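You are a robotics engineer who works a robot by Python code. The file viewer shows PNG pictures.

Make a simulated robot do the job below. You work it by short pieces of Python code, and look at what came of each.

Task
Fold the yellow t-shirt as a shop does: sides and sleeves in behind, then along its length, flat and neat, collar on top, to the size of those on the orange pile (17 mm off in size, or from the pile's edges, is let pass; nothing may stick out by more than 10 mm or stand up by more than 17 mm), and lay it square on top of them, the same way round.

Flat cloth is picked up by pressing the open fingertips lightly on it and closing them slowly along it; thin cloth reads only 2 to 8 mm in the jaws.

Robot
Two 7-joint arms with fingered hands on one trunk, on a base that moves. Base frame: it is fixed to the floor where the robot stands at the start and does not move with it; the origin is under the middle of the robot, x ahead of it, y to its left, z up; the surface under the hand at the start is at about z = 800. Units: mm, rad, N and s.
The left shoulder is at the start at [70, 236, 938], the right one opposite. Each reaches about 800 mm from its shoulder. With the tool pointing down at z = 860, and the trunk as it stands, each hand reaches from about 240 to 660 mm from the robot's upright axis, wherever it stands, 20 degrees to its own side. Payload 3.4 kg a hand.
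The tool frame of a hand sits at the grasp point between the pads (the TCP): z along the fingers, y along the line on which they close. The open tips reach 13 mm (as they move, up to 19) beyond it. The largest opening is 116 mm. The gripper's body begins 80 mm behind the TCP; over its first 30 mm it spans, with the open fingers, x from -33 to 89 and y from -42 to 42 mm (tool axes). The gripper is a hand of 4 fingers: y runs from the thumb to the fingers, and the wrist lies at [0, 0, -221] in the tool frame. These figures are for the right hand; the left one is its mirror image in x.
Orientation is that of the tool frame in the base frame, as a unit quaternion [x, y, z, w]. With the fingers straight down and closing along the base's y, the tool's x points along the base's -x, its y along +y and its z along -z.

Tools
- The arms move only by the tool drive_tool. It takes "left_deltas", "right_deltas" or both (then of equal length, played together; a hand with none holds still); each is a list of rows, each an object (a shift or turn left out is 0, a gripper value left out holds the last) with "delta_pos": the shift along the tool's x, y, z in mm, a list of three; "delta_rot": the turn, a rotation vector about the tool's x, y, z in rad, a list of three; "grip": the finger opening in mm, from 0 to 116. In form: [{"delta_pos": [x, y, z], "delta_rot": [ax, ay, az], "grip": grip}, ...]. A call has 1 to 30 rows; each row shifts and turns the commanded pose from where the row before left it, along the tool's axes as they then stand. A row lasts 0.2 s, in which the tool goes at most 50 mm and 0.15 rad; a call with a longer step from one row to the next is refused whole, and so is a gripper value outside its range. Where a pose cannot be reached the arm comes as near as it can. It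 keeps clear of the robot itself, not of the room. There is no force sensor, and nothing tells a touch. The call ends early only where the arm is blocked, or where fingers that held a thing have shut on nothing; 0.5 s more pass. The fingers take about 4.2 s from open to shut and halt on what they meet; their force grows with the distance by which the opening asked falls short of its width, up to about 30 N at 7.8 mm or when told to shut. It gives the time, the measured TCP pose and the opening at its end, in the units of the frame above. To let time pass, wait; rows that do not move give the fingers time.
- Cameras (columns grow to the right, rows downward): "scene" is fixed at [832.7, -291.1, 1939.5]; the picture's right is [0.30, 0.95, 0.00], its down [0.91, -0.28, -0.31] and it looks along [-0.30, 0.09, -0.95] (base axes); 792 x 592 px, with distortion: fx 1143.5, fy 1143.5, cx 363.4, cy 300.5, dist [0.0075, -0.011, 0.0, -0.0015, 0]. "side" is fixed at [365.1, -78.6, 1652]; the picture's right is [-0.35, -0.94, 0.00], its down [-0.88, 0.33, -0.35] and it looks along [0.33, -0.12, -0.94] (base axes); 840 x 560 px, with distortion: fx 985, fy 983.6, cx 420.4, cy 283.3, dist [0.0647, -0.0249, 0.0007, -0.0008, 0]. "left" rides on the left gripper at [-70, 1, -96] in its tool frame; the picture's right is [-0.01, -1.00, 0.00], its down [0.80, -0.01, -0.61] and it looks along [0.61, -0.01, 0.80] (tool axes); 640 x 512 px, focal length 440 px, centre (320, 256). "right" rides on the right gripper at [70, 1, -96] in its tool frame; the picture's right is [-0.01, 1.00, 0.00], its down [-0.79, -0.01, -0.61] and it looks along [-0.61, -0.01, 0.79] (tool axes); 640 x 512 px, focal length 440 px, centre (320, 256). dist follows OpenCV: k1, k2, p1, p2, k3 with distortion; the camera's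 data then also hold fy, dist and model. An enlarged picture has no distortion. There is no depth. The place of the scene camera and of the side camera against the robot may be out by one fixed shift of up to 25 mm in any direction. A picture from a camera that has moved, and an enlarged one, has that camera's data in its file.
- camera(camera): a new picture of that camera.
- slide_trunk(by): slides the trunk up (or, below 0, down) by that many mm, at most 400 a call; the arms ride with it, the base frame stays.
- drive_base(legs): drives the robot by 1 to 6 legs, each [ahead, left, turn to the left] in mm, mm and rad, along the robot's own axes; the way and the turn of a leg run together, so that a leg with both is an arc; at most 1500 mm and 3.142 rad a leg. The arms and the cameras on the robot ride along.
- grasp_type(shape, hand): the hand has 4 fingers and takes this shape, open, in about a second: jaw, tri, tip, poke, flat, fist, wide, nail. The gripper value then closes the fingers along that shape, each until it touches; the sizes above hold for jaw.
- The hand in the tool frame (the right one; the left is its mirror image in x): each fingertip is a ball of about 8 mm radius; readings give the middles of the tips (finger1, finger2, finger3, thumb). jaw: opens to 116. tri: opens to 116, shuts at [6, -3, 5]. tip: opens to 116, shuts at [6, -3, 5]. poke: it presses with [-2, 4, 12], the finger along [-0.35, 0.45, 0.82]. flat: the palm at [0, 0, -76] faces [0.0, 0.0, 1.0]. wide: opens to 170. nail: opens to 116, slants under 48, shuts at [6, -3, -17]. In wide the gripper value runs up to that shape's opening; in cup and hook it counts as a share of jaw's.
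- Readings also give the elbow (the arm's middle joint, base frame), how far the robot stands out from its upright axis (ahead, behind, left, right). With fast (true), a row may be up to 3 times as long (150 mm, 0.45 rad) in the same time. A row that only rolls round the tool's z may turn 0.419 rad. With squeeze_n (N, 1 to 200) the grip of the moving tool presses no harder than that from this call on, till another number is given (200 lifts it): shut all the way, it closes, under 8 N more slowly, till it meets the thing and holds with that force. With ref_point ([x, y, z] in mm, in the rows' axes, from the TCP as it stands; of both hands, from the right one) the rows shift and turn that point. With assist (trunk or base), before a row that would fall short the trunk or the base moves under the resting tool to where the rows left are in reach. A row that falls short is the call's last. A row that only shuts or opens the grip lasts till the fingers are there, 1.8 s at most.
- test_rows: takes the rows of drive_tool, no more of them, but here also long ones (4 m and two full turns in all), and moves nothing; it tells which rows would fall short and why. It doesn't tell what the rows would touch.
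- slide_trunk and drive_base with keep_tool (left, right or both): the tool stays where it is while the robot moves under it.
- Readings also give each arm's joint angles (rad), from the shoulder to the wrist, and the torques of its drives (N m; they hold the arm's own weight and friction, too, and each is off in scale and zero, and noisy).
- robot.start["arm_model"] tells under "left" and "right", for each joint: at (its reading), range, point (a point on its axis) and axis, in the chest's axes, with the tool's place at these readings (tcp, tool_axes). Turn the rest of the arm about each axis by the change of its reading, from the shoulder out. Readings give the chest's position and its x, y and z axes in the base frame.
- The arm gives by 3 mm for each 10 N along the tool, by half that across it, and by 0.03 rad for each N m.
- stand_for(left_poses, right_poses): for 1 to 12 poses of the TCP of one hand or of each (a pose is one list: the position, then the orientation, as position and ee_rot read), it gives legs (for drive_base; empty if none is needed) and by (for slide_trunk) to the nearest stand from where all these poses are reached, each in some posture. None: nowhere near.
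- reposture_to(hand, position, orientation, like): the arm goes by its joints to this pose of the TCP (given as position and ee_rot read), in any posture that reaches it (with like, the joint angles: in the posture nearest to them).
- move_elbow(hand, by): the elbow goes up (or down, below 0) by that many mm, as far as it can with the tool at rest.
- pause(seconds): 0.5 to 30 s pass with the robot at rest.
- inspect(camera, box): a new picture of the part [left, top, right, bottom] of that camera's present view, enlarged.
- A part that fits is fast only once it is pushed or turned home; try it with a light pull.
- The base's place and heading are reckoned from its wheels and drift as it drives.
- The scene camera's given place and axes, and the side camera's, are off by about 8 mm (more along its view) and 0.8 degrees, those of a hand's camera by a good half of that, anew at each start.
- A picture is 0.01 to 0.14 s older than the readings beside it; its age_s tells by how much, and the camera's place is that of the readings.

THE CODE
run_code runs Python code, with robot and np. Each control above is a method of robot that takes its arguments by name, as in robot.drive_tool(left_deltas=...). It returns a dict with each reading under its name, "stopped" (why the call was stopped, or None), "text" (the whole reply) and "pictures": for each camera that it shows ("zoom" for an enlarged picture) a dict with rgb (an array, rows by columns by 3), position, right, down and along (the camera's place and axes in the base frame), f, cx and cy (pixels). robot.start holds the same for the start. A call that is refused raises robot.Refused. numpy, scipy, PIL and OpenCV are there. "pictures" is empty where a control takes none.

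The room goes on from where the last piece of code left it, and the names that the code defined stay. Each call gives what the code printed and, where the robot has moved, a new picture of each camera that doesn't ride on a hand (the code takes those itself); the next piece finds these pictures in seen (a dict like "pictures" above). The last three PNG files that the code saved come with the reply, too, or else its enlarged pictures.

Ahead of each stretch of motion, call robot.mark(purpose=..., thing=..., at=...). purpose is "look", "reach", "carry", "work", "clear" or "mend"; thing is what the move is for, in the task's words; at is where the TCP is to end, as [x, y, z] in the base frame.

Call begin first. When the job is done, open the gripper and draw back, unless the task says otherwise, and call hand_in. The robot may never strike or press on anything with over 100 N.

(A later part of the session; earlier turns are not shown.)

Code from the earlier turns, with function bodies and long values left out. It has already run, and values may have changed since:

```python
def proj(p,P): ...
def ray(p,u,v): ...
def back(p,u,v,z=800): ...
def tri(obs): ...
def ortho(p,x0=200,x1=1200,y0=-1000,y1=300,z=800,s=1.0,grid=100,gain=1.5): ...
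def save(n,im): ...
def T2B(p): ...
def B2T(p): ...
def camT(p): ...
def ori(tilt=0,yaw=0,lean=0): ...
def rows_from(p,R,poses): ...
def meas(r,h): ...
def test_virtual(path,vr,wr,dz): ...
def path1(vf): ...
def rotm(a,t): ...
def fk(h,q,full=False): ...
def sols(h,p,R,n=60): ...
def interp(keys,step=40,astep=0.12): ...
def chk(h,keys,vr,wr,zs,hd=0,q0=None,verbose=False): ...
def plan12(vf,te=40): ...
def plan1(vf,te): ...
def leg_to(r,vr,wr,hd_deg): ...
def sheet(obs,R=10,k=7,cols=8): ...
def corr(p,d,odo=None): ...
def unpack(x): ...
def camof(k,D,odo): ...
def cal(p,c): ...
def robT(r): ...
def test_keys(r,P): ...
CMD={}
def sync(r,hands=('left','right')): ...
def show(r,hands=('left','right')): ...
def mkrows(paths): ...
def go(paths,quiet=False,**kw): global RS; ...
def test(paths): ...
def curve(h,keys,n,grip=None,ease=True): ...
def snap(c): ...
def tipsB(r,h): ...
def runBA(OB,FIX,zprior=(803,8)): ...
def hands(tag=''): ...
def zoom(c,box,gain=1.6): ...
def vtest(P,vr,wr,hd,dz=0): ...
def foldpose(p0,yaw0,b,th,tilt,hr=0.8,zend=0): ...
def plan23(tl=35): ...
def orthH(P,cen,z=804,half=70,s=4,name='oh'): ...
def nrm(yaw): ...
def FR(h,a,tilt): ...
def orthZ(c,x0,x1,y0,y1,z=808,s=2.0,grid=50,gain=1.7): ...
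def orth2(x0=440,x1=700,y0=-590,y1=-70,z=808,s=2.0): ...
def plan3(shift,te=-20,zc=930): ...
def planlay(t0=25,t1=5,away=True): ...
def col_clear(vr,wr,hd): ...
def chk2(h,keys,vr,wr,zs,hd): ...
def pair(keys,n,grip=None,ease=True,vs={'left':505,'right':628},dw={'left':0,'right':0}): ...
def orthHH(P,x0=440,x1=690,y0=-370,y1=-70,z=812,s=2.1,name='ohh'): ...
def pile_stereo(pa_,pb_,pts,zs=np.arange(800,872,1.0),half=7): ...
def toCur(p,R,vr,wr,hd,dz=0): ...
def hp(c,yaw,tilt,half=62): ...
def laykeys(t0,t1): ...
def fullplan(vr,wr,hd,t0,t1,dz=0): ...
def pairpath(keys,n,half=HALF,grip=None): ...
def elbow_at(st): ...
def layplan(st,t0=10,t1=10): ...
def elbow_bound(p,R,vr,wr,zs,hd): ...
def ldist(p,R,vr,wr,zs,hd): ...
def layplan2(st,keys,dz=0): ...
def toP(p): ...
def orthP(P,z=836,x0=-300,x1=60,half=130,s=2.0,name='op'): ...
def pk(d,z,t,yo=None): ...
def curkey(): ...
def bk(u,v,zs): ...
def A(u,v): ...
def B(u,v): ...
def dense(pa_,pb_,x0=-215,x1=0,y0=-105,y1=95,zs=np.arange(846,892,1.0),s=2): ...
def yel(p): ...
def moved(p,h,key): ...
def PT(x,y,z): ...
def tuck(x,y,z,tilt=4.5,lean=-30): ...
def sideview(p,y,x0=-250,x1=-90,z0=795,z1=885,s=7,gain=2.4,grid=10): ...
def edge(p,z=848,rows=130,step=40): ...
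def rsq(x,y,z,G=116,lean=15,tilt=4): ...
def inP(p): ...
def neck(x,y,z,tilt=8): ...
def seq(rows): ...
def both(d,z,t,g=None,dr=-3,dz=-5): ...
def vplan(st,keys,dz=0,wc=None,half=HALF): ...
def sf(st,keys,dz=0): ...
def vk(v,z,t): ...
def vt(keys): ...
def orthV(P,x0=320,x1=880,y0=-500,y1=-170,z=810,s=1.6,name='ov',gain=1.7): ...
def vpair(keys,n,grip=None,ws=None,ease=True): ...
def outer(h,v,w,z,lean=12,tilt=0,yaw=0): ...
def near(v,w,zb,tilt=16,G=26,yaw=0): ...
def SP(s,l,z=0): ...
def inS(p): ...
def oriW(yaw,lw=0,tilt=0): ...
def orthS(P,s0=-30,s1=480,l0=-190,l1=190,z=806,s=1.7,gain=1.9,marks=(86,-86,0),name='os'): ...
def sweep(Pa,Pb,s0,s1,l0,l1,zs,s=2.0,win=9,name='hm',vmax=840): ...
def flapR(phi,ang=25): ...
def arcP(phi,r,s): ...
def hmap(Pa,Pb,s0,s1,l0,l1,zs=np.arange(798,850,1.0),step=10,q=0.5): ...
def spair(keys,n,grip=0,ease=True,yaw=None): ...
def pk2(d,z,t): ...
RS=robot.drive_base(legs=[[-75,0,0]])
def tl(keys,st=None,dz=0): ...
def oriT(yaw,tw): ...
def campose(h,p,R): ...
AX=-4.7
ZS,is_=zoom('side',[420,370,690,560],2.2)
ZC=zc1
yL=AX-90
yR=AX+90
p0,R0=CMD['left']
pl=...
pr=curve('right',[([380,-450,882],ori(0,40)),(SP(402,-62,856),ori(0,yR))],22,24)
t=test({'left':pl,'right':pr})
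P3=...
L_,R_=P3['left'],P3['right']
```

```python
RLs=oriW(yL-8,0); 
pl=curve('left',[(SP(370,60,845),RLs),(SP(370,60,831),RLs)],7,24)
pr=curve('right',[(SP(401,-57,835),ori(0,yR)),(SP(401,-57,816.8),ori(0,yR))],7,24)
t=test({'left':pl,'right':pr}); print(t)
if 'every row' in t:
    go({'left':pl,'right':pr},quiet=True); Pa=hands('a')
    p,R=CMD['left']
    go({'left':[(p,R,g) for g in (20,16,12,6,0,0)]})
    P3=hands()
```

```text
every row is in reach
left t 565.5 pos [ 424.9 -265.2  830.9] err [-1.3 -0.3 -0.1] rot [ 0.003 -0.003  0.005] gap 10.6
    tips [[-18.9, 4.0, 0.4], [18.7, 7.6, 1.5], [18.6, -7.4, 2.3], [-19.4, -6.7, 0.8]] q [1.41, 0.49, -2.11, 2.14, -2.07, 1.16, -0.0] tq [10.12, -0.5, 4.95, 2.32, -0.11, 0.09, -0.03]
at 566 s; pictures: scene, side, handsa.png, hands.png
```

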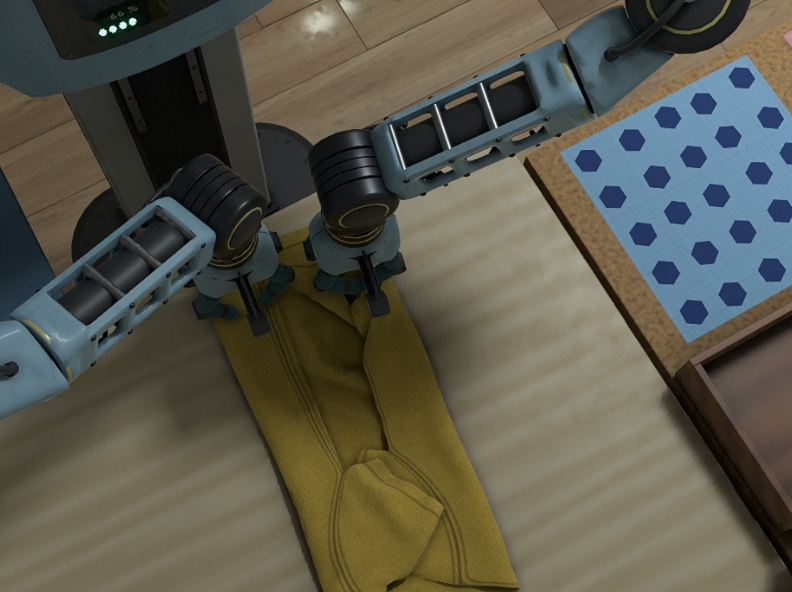

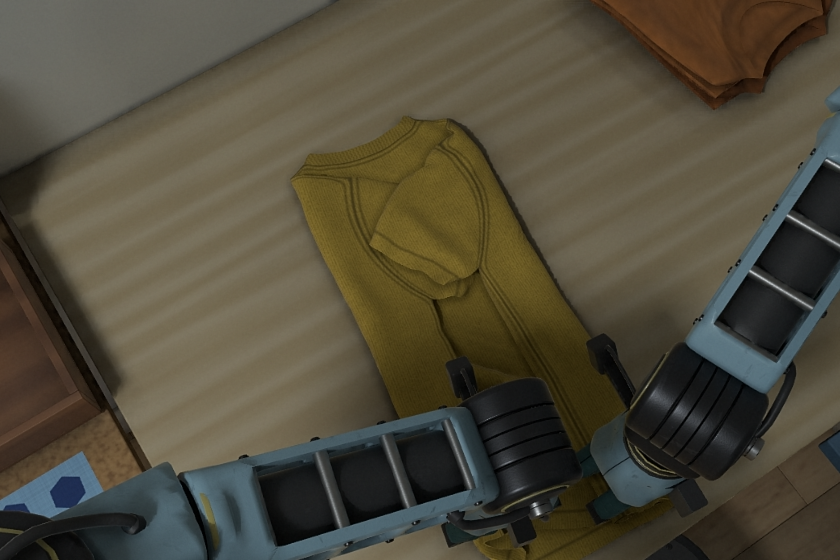

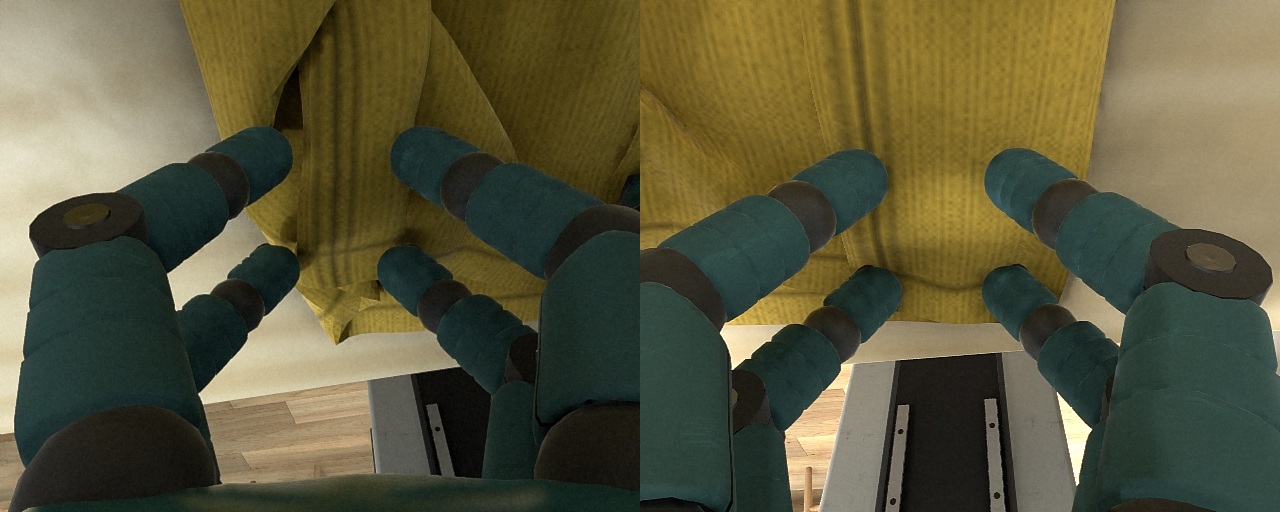

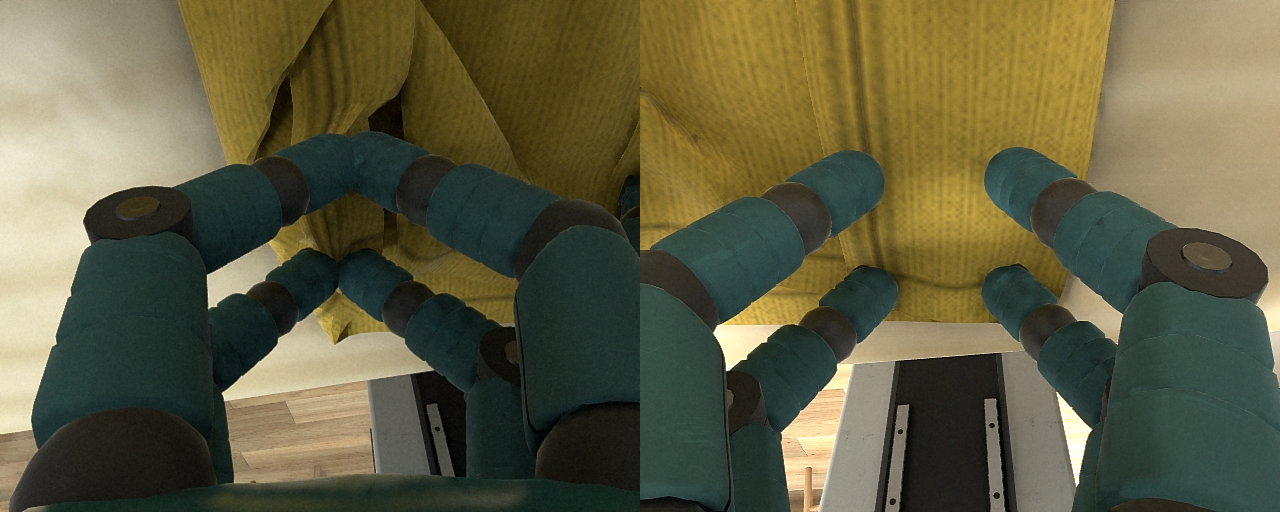

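```python
robot.mark(purpose='mend',thing='yellow t-shirt, draw the left side seam straight',at=T2B(SP(405,150,835)).tolist())
p,R=CMD['left']
go({'left':[(p,R,0)]*2+curve('left',[(SP(374,62,842),R),(SP(384,72,856),oriW(yL-6,0))],7,0)})
P3=hands()
```

```text
left t 567.8 pos [ 412.  -252.   856.2] err [-1.2 -0.3  0.2] rot [-0.001 -0.004 -0.002] gap 10.6
    tips [[-18.9, 4.0, 0.4], [18.7, 7.6, 1.5], [18.6, -7.4, 2.3], [-19.4, -6.7, 0.8]] q [1.45, 0.56, -2.1, 2.26, -2.06, 1.2, 0.04] tq [9.8, -0.06, 4.69, 2.24, 0.03, 0.12, -0.05]
at 568 s; pictures: scene, side, hands.png
```

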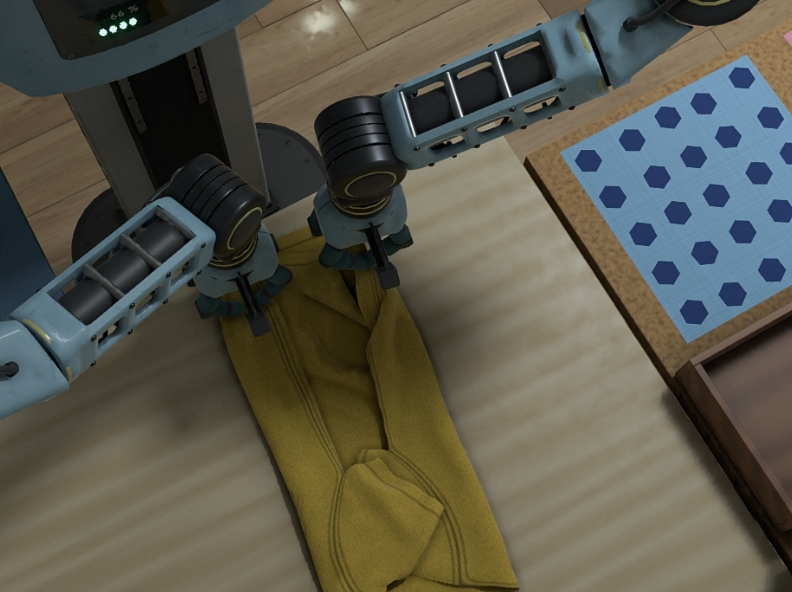

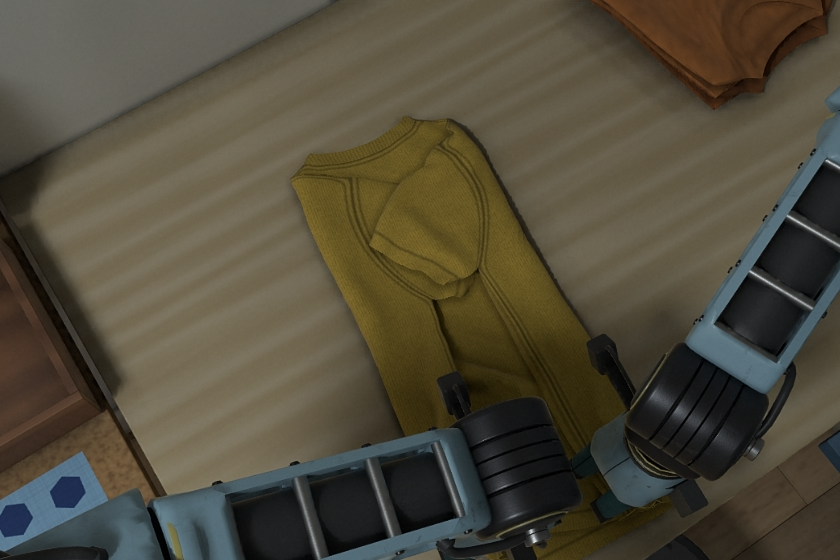

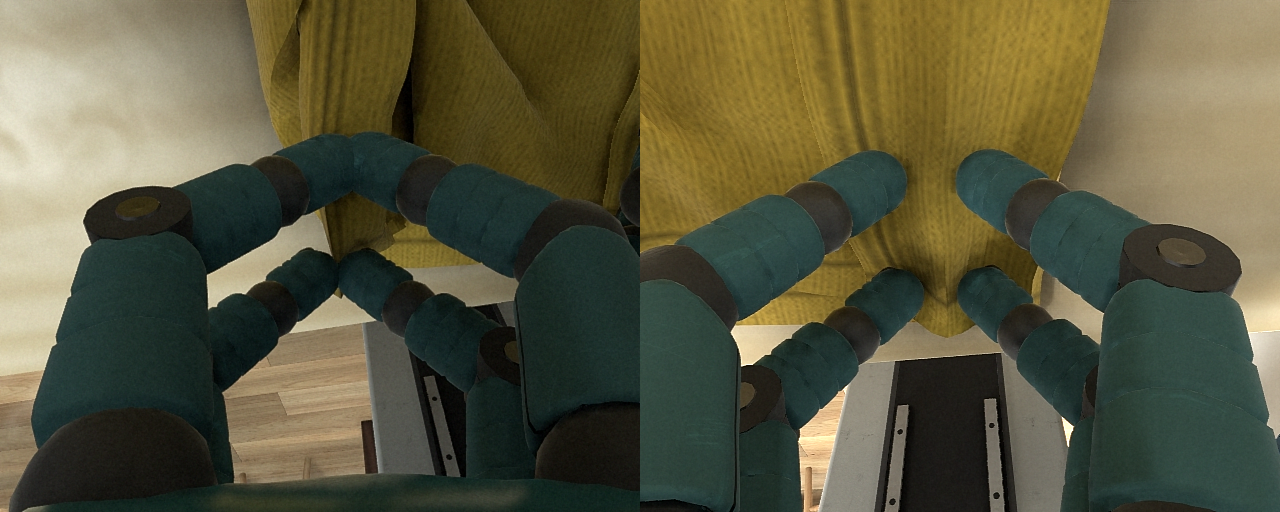

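```python
show(RS); print(RS['text'][:900])
zl,il=zoom('left',[240,160,440,340],2.2); zr,ir=zoom('right',[200,160,420,360],2.0); save('zz',np.hstack([il,ir]))
```

```text
left t 567.8 pos [ 412.  -252.   856.2] err [-1.2 -0.3  0.2] rot [-0.001 -0.004 -0.002] gap 10.6
    tips [[-18.9, 4.0, 0.4], [18.7, 7.6, 1.5], [18.6, -7.4, 2.3], [-19.4, -6.7, 0.8]] q [1.45, 0.56, -2.1, 2.26, -2.06, 1.2, 0.04] tq [9.8, -0.06, 4.69, 2.24, 0.03, 0.12, -0.05]
right t 567.8 pos [ 384.2 -378.   817.6] err [-1.5  0.9  0.8] rot [ 0.002 -0.    -0.003] gap 15.2
    tips [[19.7, 12.9, 4.3], [-19.0, 12.7, 3.1], [-19.3, -12.8, 4.9], [19.0, -14.9, 4.3]] q [1.27, 0.37, -2.08, 2.14, -2.17, 1.25, 0.48] tq [7.61, -1.01, 4.45, 2.06, -0.1, -0.12, 0.04]
time: 567.8
left_position: [456.2, -158.5, 856.2]
left_ee_rot: [-0.013, 1.0, 0.0, 0.002]
left_finger_gap: 10.6
left_shape: jaw
left_fingertips: [[-18.9, 4.0, 0.4], [18.7, 7.6, 1.5], [18.6, -7.4, 2.3], [-19.4, -6.7, 0.8]]
left_joint angles: [1.454, 0.562, -2.101, 2.265, -2.058, 1.199, 0.045]
left_joint torques: [9.8, -0.06, 4.69, 2.24, 0.03, 0.12, -0.05]
left_elbow: [432.0, 119.0, 1201.0]
right_position: [455.9, -287.5, 817.6]
right_ee_rot: [0.998, 0.065, 0.0, -0.001]
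right_finger_gap: 15.2
right_shape: jaw
right_fingertips: [[19.7, 12.9, 4.3], [-19.0, 12.7, 3.1], [-19.3, -12.8, 4.9], [19.0, -14.9, 4.3]]
right_joint angles: [1.267, 0.372, -2.075, 2.14, -2.173, 1.246, 0.48]
right_joint torques: [7.61, -1.01, 4.45, 2.06, -0.1, -0.12, 0.04]
right_elbow: [596.0, -534.0, 1152.0]
left joints allow a turn about the tool's z of: [3.316, -3.84]
trunk travel left (down, up): [-751.0, 189.0]
robot x
at 568 s; pictures: zz.png
```

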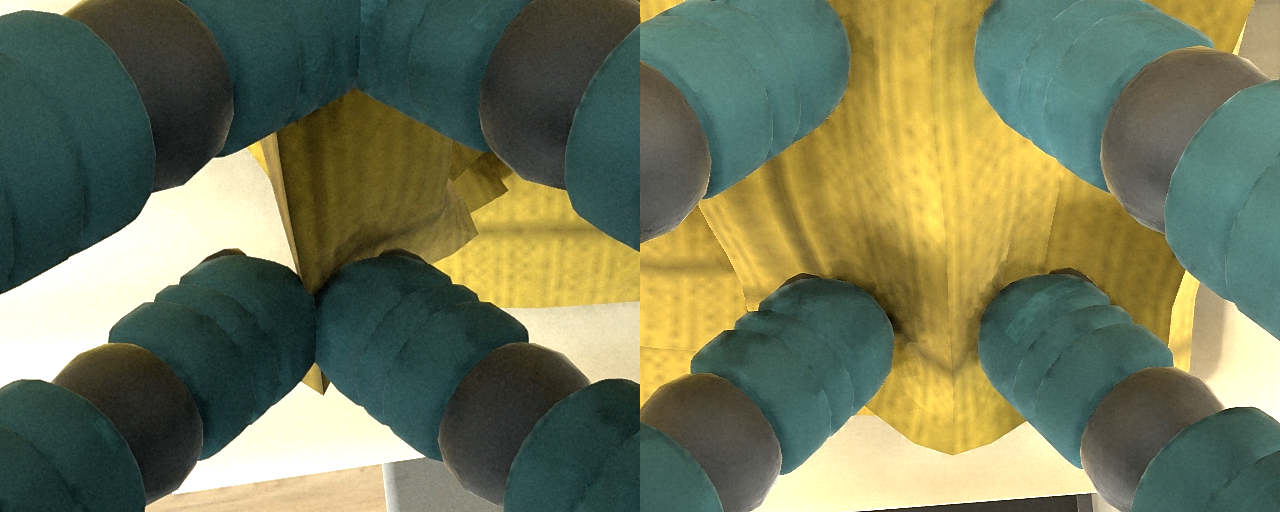

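```python
pl=curve('left',[(SP(388,86,876),oriW(yL-8,0)),(SP(390,102,890),oriW(yL-10,0))],8,0)
t=test({'left':pl}); print(t)
if 'every row' in t: go({'left':pl})
show(RS,['right'])
P3=hands(); zc1,im2=zoom('scene',[200,190,480,400],2.0); save('zc',im2)
```

```text
every row is in reach
time: 569.3
left_position: [447.6, -137.9, 883.4]
left_ee_rot: [0.01, 1.0, -0.003, 0.002]
left_finger_gap: 0.0
left_shape: jaw
left_fingertips: [[-19.3, 5.7, 6.0], [19.4, 12.3, 5.0], [19.0, -12.2, 5.2], [-18.3, -5.7, 4.8]]
left_joint angles: [1.552, 0.668, -2.117, 2.375, -2.011, 1.203, -0.033]
left_joint torques: [9.85, -0.35, 4.41, 2.1, -0.04, 0.1, -0.06]
left_elbow: [415.0, 141.1, 1225.0]
right_position: [455.8, -287.3, 817.6]
right_ee_rot: [0.998, 0.065, 0.0, -0.001]
right_finger_gap: 15.0
right_shape: jaw
right_fingertips: [[19.7, 12.9, 4.3], [-19.0, 12.7, 3.1], [-19.3, -12.8, 4.9], [19.0, -14.9, 4.3]]
right_joint angles: [1.265, 0.37, -2.077, 2.138, -2.175, 1.244, 0.48]
right_joint torques: [7.83, -0.59, 4.6, 1.98, -0.07, -0.12, 0.07]
right_elbow: [596.0, -534.0, 1152.0]
left joints allow a turn about the tool's z of: [3.142, -3.665]
trunk travel left (down, up): [-751.0, 189.0]
robot x, y, heading: [216.3, -303.7, 0.236]
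stands out: [390.0, 260.0, 460.0, 380.0]
chest position: [216.7, -303.8, 1244.3]
chest axes: [[0.9722, 0.2343, -0.0021], [-0.2343, 0.9722, -0.0005], [0.0019, 0.001, 1.0]]
stopped in row 6 (left hand): the held thing left the tool; the commanded pose is now the measured one
STOPPED stopped in row 6 (left hand): the held thing left the tool; the commanded pose is now the measured one
left t 569.3 pos [ 407.9 -230.1  883.4] err [-5.2 21.7 27.4] rot [-0.007 -0.003 -0.048] gap 0.0
    tips [[-19.3, 5.7, 6.0], [19.4, 12.3, 5.0], [19.0, -12.2, 5.2], [-18.3, -5.7, 4.8]] q [1.55, 0.67, -2.12, 2.38, -2.01, 1.2, -0.03] tq [9.85, -0.35, 4.41, 2.1, -0.04, 0.1, -0.06]
STOPPED stopped in row 6 (left hand): the held thing left the tool; the commanded pose is now the measured one
right t 569.3 pos [ 384.1 -377.8  817.6] err [-1.5  1.1  0.8] rot [ 0.002 -0.    -0.003] gap 15.0
    tips [[19.7, 12.9, 4.3], [-19.0, 12.7, 3.1], [-19.3, -12.8, 4.9], [19.0, -14.9, 4.3]] q [1.26, 0.37, -2.08, 2.14, -2.17, 1.24, 0.48] tq [7.83, -0.59, 4.6, 1.98, -0.07, -0.12, 0.07]
at 569 s; pictures: scene, side, hands.png, zc.png
```

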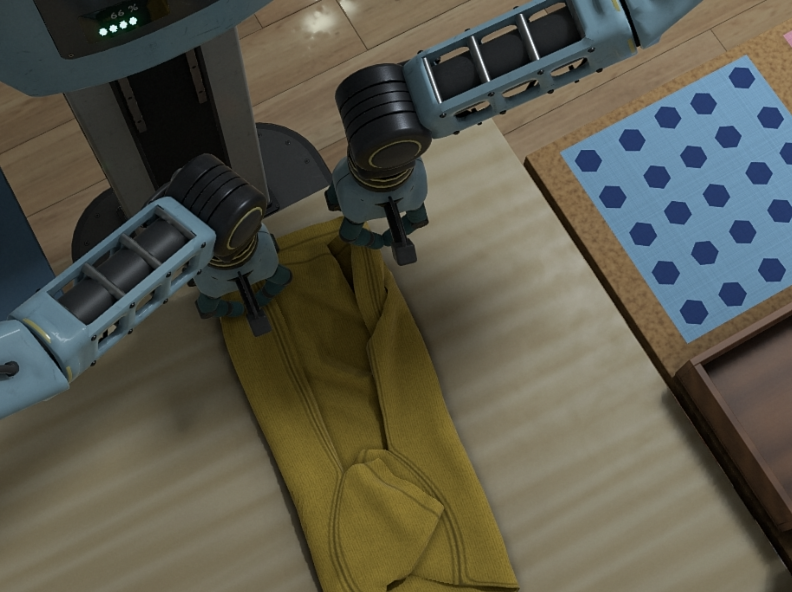

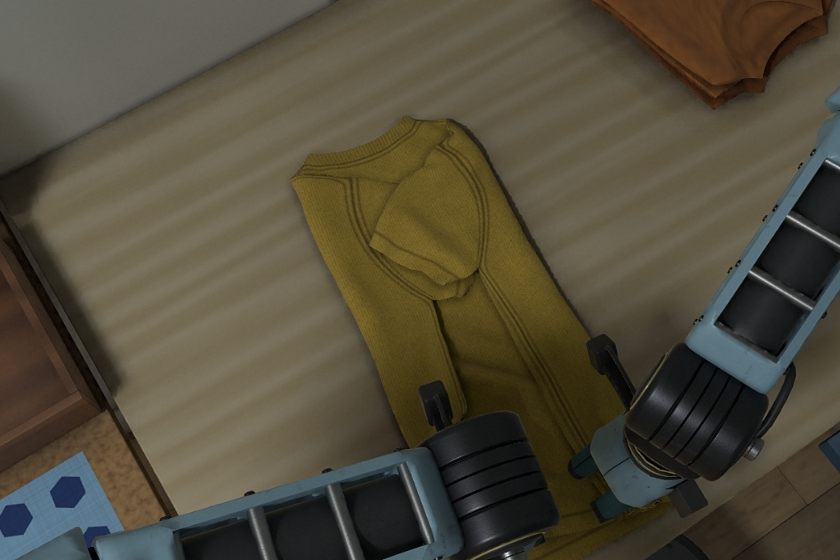

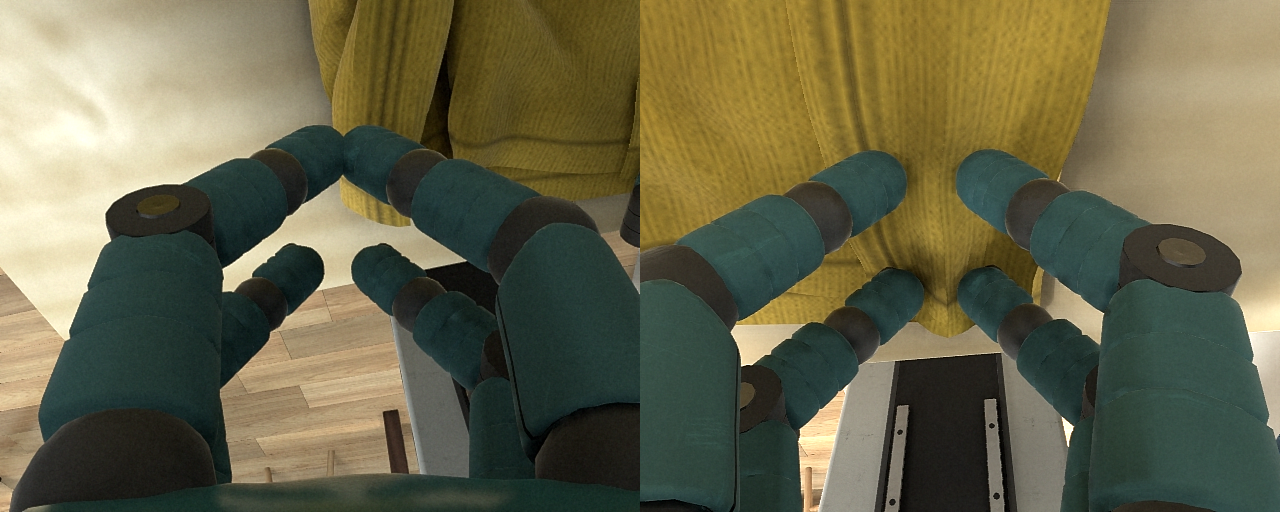

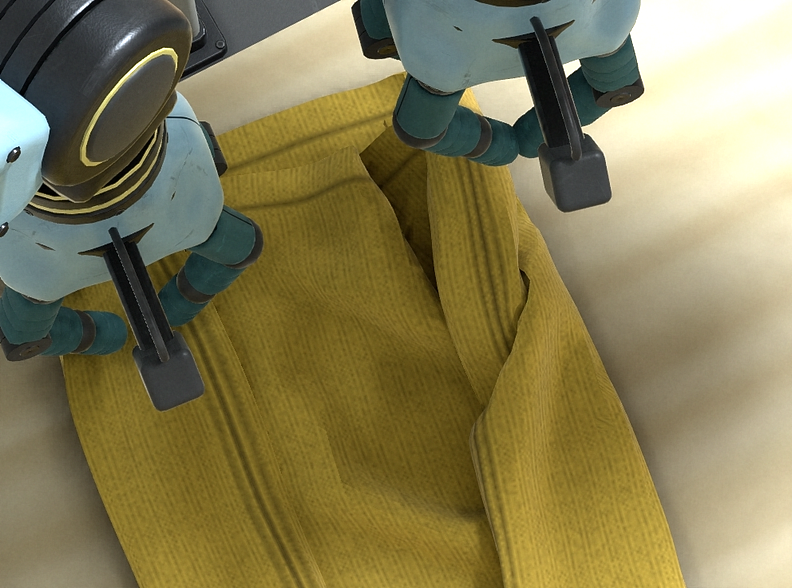

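```python
L_=P3['left']; print(inS(CMD['left'][0]))
orthS([L_,zc1],s0=280,s1=460,l0=-40,l1=130,z=825,s=3.4,gain=1.7,marks=(72,0))
hmap(L_,zc1,300,445,-20,101,zs=np.arange(800,856,1.0),step=10)
```

```text
[391.   93.2]
      101   91   81   71   61   51   41   31   21   11    1   -9  -19
 300    .    .    .    .    .    .    .    .    .    .    .    .    .
 310    .    .    .    .    .    .    .    .    .    .    .    .    .
 320    .    .    .    .    .    .    .    .    .    .    .    .    .
 330    .    .    .    .    .    .    .    .    .    .    .    .    .
 340    .    .    .    .    .    .    .    .    .    .    .    .    .
 350    .    .    .    .    .    .    .    .    .    .    .    .    .
 360    .    .    .   22   20   17    .    .    .    .    .    .    .
 370    .   55   22   24   21    .    .   11    .    .    .    .    .
 380    8    .    .   25   23    2    6   11    .    .    .    .    .
 390    0    .    .    .    .    5    6    .    .   44   43   43    .
 400    .    .    .    .    .    3    3   10    8    9   32    .    .
 410    .    .    .    .    .    2    3    .    8    0   19    .    .
 420    .    .    .    .    .    .    .    .    .    .    0    .    .
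 430    .    .    .    .    .    .    .    .    .    .    .    .    .
 440    .    .    .    .    .    .    .    .    .    .    .    .    .
at 569 s; pictures: os.png
```

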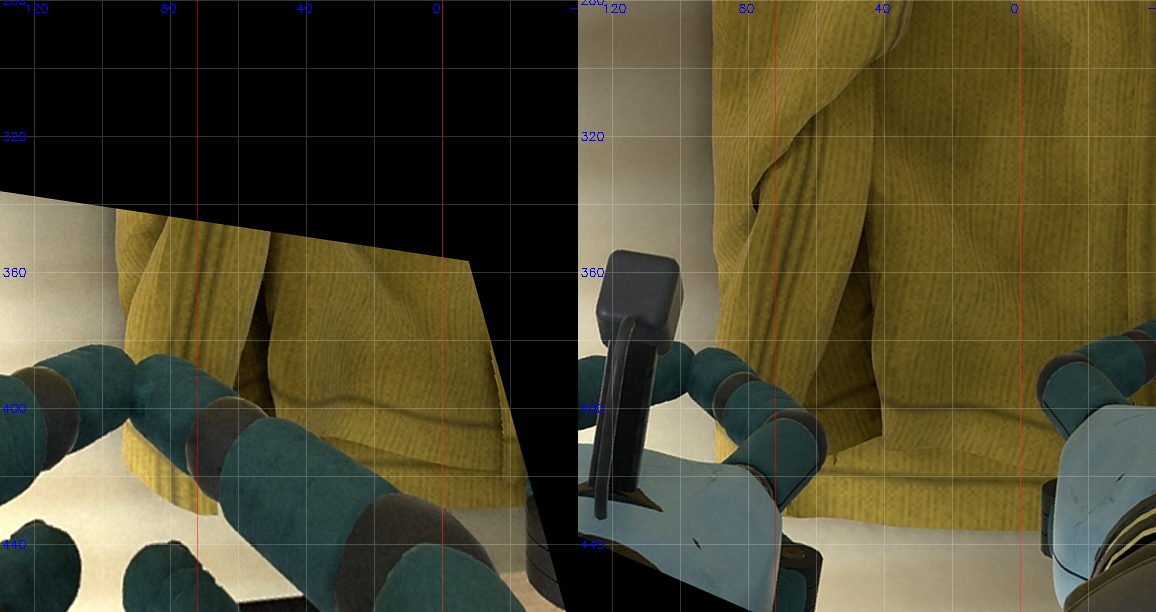

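```python
RLs=oriW(yL-5,0)
robot.mark(purpose='mend',thing='yellow t-shirt, take the left side seam again',at=T2B(SP(398,75.5,822)).tolist())
pl=curve('left',[(SP(397,77,850),RLs),(SP(398,75.5,834),RLs),(SP(398,75.5,822),RLs)],10,32)
t=test({'left':pl}); print(t)
if 'every row' in t:
    go({'left':pl}); Pa=hands('a')
```

```text
every row is in reach
left t 571.9 pos [ 400.1 -247.   821.7] err [ 0.5  0.1 -0.3] rot [ 0.006  0.001 -0.005] gap 31.5
    tips [[-18.6, 24.2, 4.9], [18.9, 24.3, 5.0], [18.8, -24.3, 4.6], [-18.6, -23.9, 5.5]] q [1.38, 0.54, -2.17, 2.22, -2.16, 1.16, 0.09] tq [8.94, -0.54, 4.12, 2.61, -0.16, 0.01, -0.02]
at 572 s; pictures: scene, side, handsa.png
```

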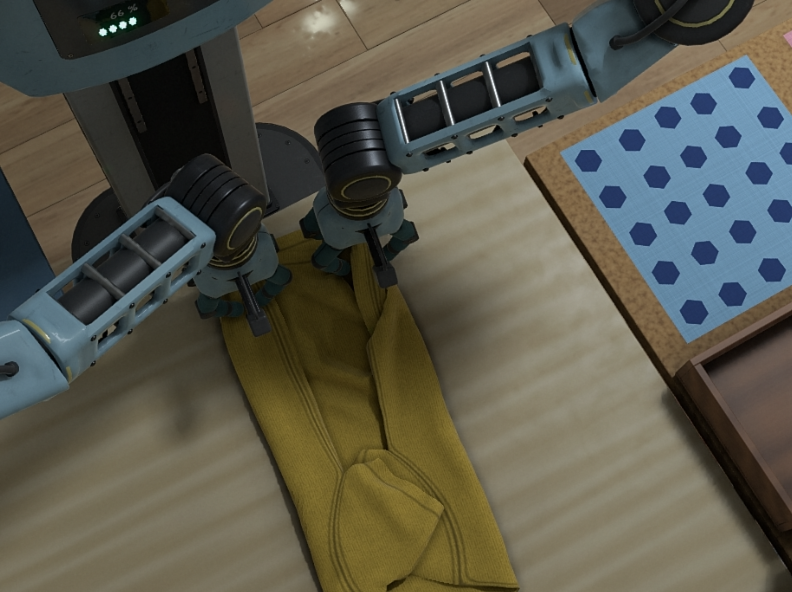

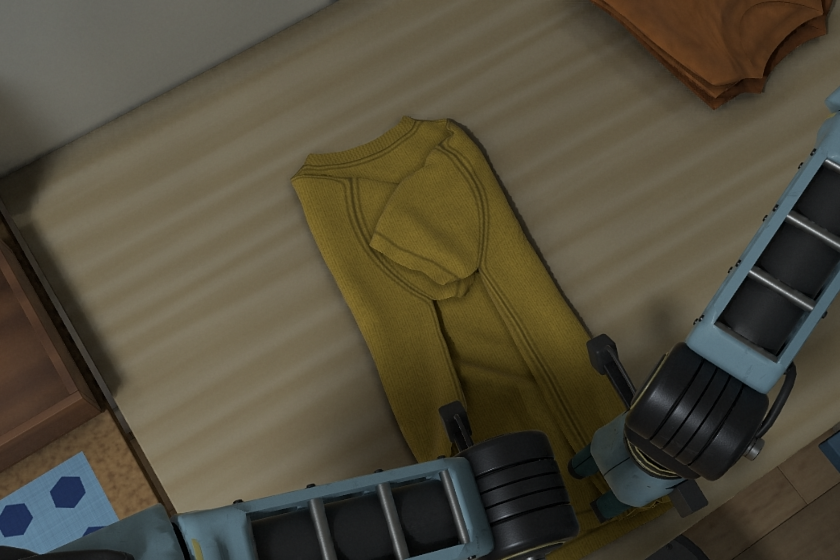

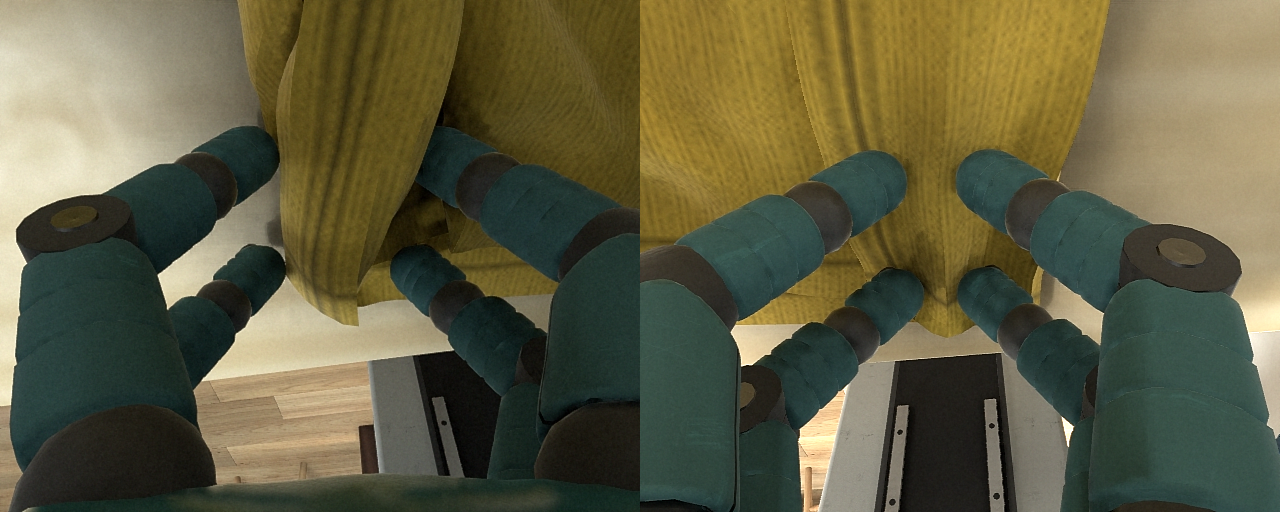

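```python
robot.mark(purpose='mend',thing='yellow t-shirt, draw the left side seam straight',at=T2B(SP(395,95,885)).tolist())
p,R=CMD['left']
go({'left':[(p+[0,0,-0.05*i],R,0) for i in range(1,11)]})
Pa=hands('a')
```

```text
left t 576.1 pos [ 399.6 -247.2  822.3] err [ 0.1 -0.1  0.8] rot [ 0.006  0.001 -0.005] gap 0.0
    tips [[-19.2, 8.1, 5.8], [18.4, 8.3, 6.7], [18.9, -7.8, 6.2], [-19.6, -8.3, 5.2]] q [1.38, 0.54, -2.16, 2.22, -2.16, 1.16, 0.09] tq [9.41, -0.44, 4.18, 2.53, -0.08, 0.09, -0.02]
at 577 s; pictures: scene, side, handsa.png
```

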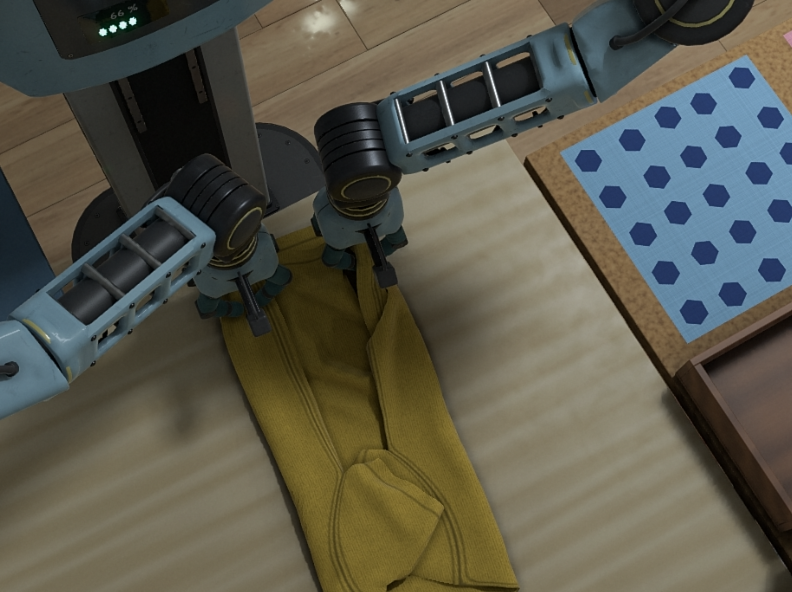

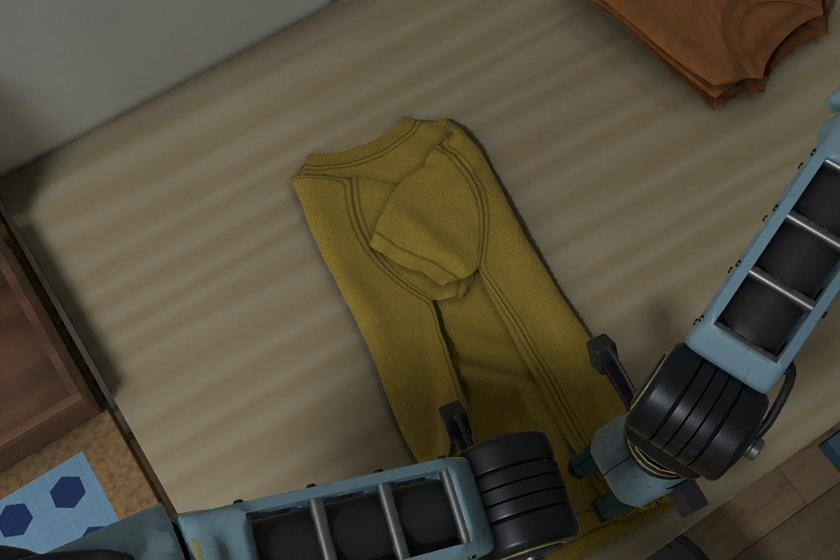

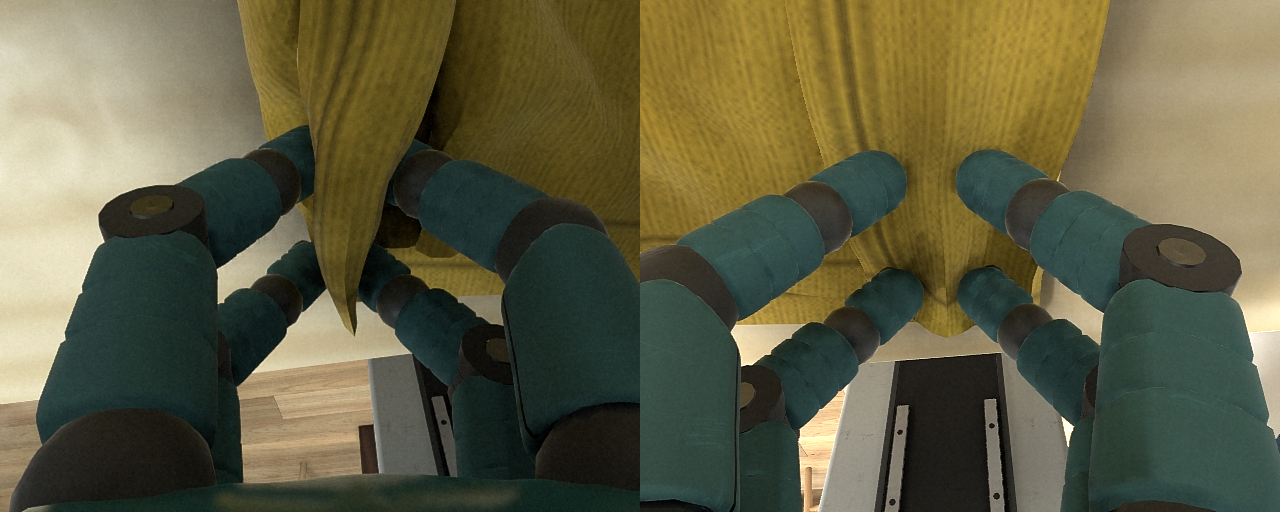

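```python
pl=curve('left',[(SP(397,80,845),oriW(yL-7,0)),(SP(394,95,872),oriW(yL-10,0))],9,0)
t=test({'left':pl}); print(t)
if 'every row' in t: go({'left':pl})
P3=hands(); zc1,im2=zoom('scene',[200,190,480,400],2.0); save('zc',im2)
```

```text
every row is in reach
left t 581.8 pos [ 405.3 -227.9  871.7] err [ 0.2  0.2 -0.3] rot [0.    0.002 0.002] gap 0.0
    tips [[-19.2, 8.1, 5.8], [18.4, 8.3, 6.7], [18.9, -7.8, 6.2], [-19.6, -8.3, 5.2]] q [1.53, 0.66, -2.15, 2.36, -2.04, 1.19, -0.04] tq [9.71, -0.34, 4.15, 2.47, 0.04, 0.07, -0.02]
at 582 s; pictures: scene, side, hands.png, zc.png
```

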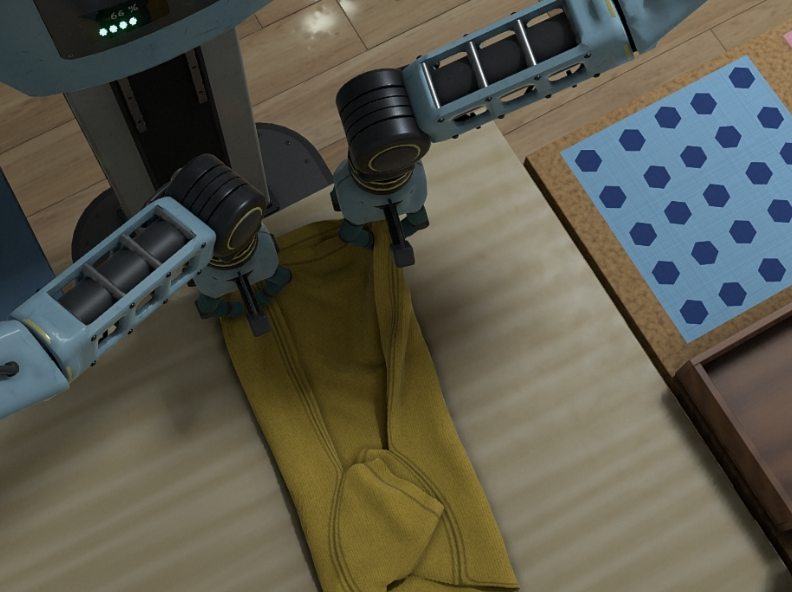

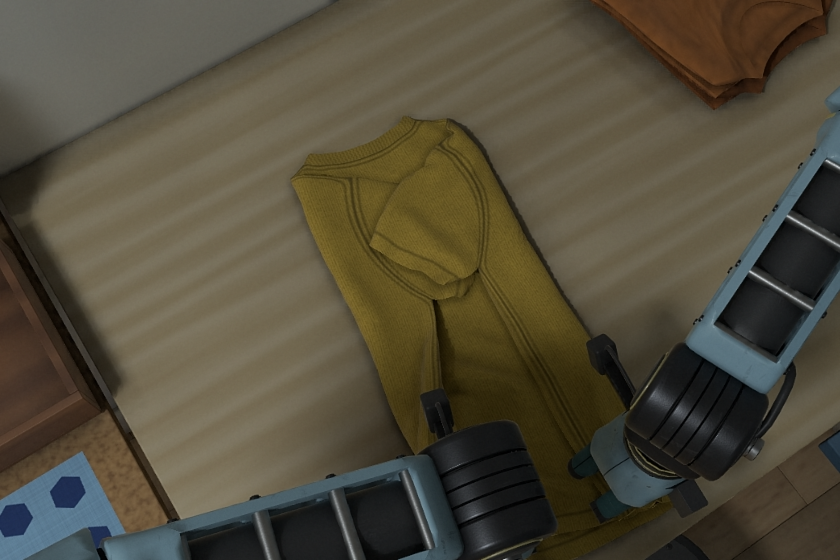

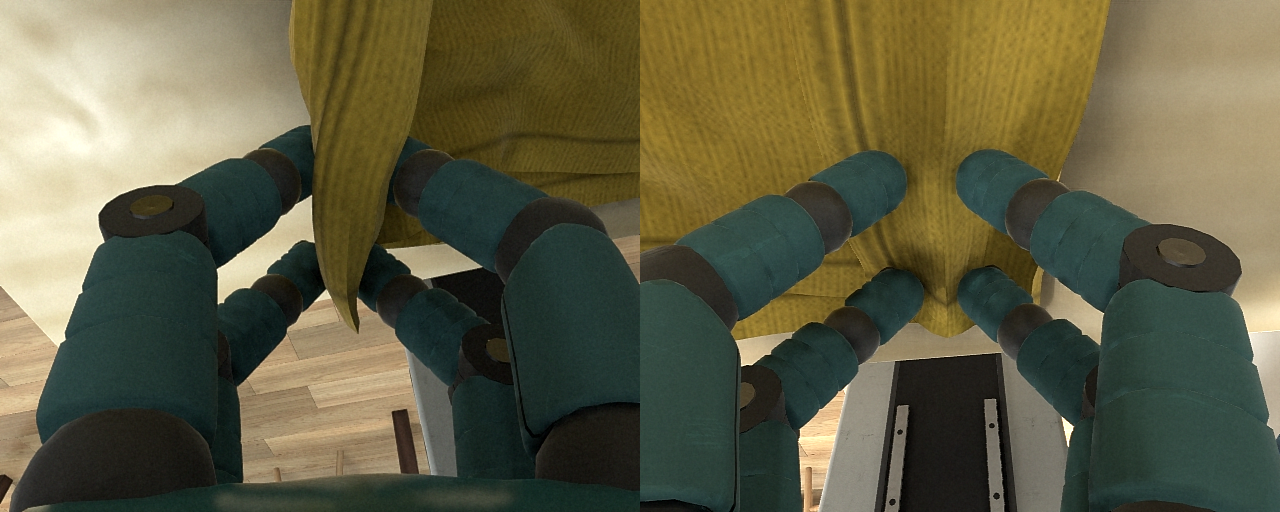

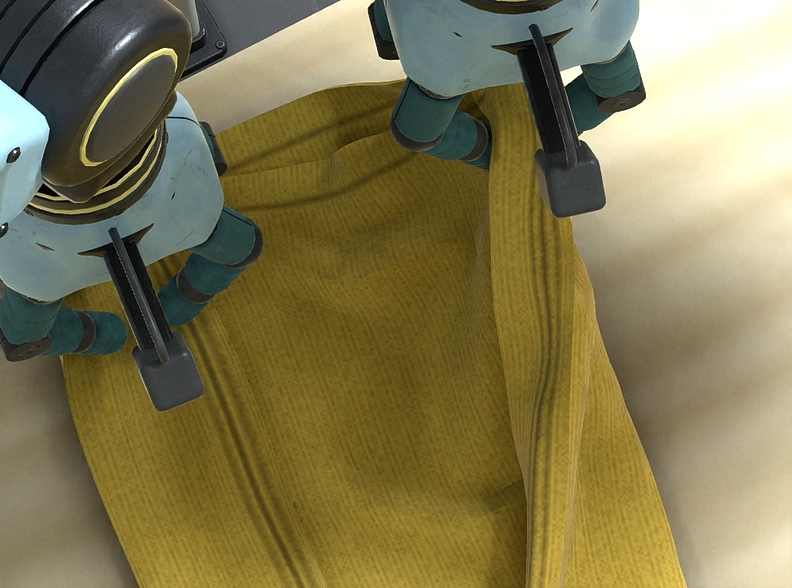

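```python
robot.mark(purpose='mend',thing='yellow t-shirt, fold the right flap in tight at the hem',at=T2B(SP(399,-12,824)).tolist())
p,R=CMD['right']
pr=[(p+[0,0,0.1*i],R,0) for i in range(1,8)]+[(SP(401,-56,821),R,0),(SP(401,-53,828),R,0),(SP(400.5,-48,835),R,0),(SP(400.5,-42,840),R,0)]
t=test({'right':pr}); print(t)
if 'every row' in t: go({'right':pr})
P3=hands(); zc1,im2=zoom('scene',[170,190,450,400],2.0); save('zc',im2)
```

```text
every row is in reach
right t 585.5 pos [ 385.8 -364.5  840.8] err [-1.6 -0.4  0.8] rot [ 0.002 -0.    -0.003] gap 12.2
    tips [[19.3, 5.8, 1.9], [-19.2, 8.5, 2.4], [-19.0, -7.9, 1.9], [18.8, -10.1, 2.3]] q [1.3, 0.34, -2.02, 2.16, -2.11, 1.29, 0.49] tq [8.26, -0.4, 4.85, 2.22, -0.12, -0.15, 0.07]
at 586 s; pictures: scene, side, hands.png, zc.png
```

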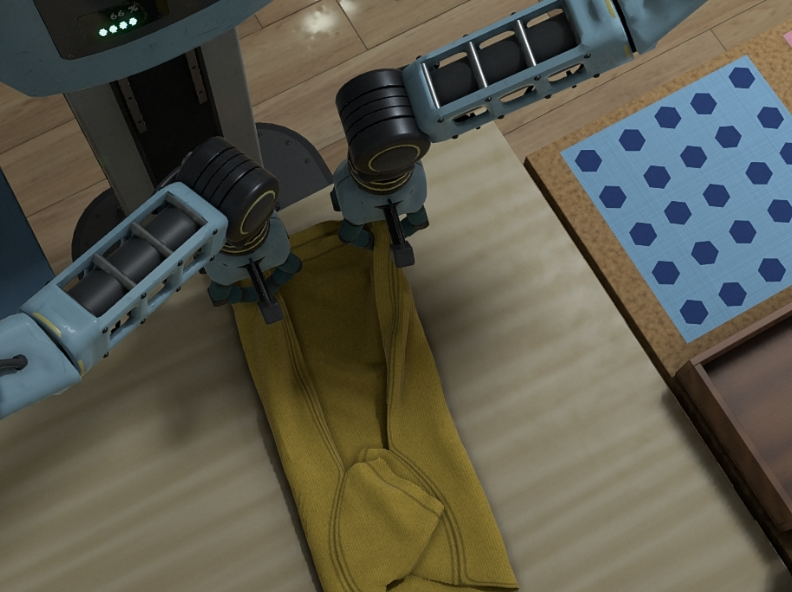

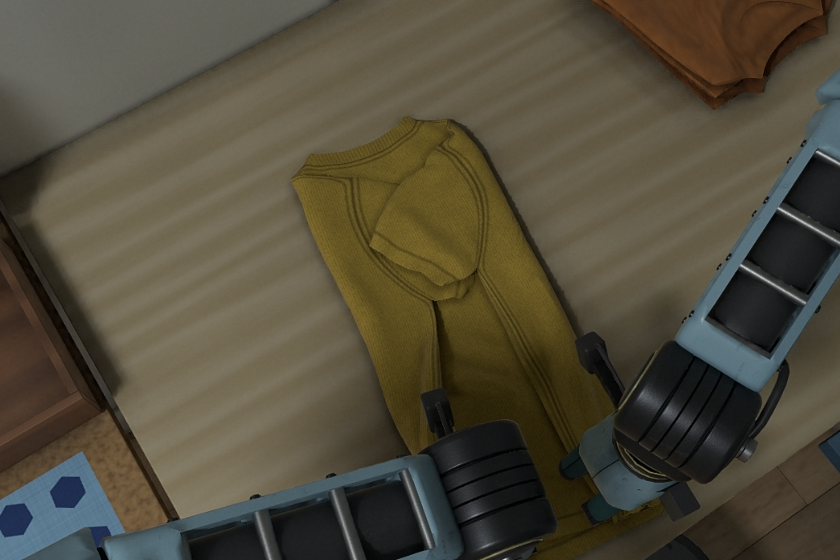

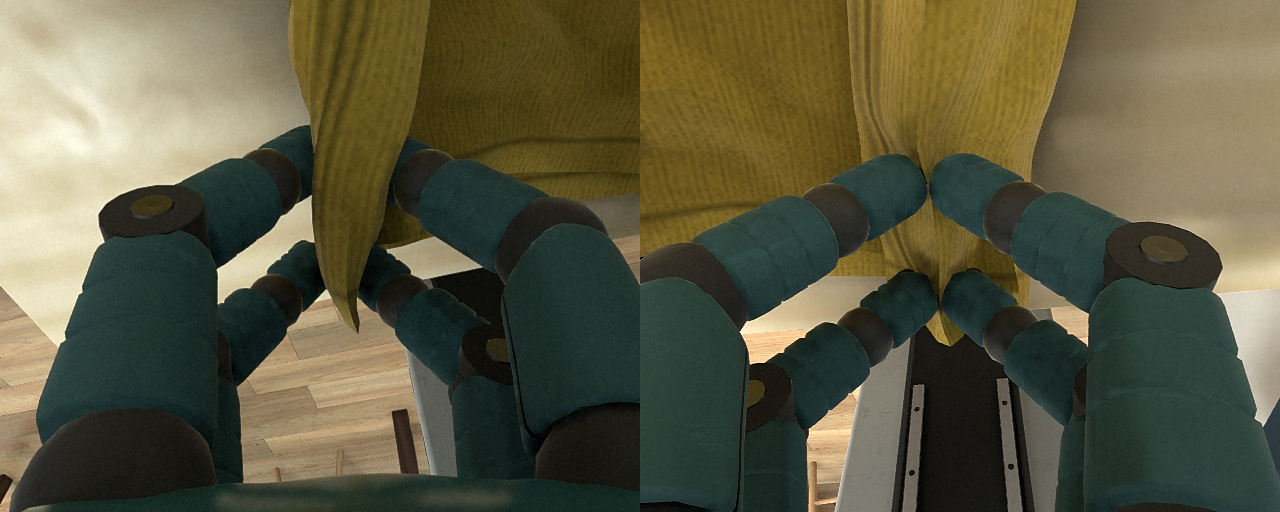

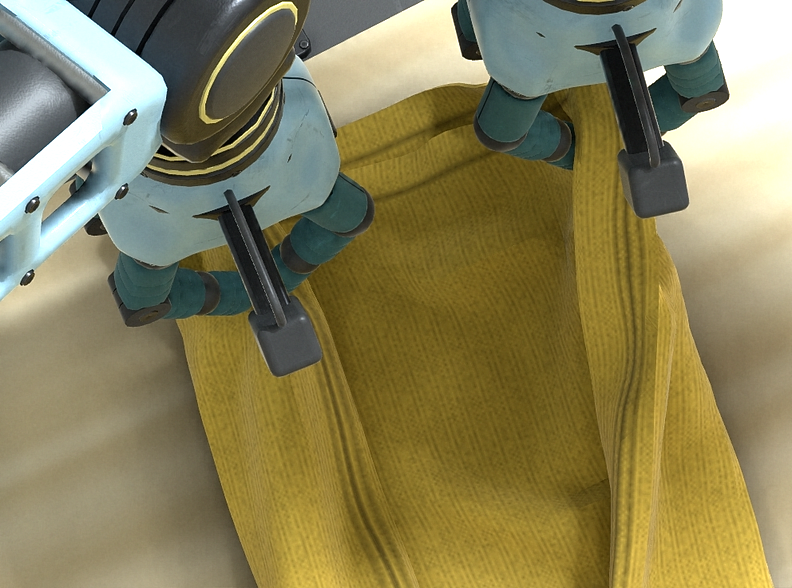

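```python
pr=curve('right',[(SP(400,-26,842),ori(0,yR-2)),(SP(399,-13,836),ori(0,yR-4)),(SP(399,-9,826),ori(0,yR-5))],9,0)
pl=curve('left',[(SP(396,99,868),oriW(yL-10,-6))],9,0)
print(oriW(yL-10,-6)[:,2])
t=test({'right':pr,'left':pl}); print(t)
if 'every row' in t: go({'right':pr,'left':pl})
P3=hands(); Ps=[snap('side'),snap('scene')]; orthS(Ps,l0=-130,l1=130,s=1.7,z=810)
```

```text
[-0.009 -0.104 -0.995]
every row is in reach
right t 587.8 pos [ 390.4 -331.2  827. ] err [-1.2  0.1  1. ] rot [0.006 0.001 0.001] gap 12.2
    tips [[19.3, 5.8, 1.9], [-19.2, 8.5, 2.4], [-19.0, -7.9, 1.9], [17.3, -9.9, 1.7]] q [1.23, 0.23, -1.99, 2.02, -2.1, 1.3, 0.56] tq [7.59, -1.96, 5.01, 1.79, -0.14, -0.19, 0.11]
left t 587.8 pos [ 404.2 -223.4  867.9] err [ 0.7  0.5 -0.1] rot [ 0.001 -0.     0.002] gap 0.0
    tips [[-19.2, 8.1, 5.8], [18.4, 8.3, 6.7], [18.9, -7.8, 6.2], [-19.6, -8.3, 5.2]] q [1.52, 0.78, -2.18, 2.39, -2.1, 1.08, -0.12] tq [8.13, 0.19, 4.27, 2.72, -0.2, -0.09, -0.11]
at 588 s; pictures: scene, side, hands.png, os.png
```

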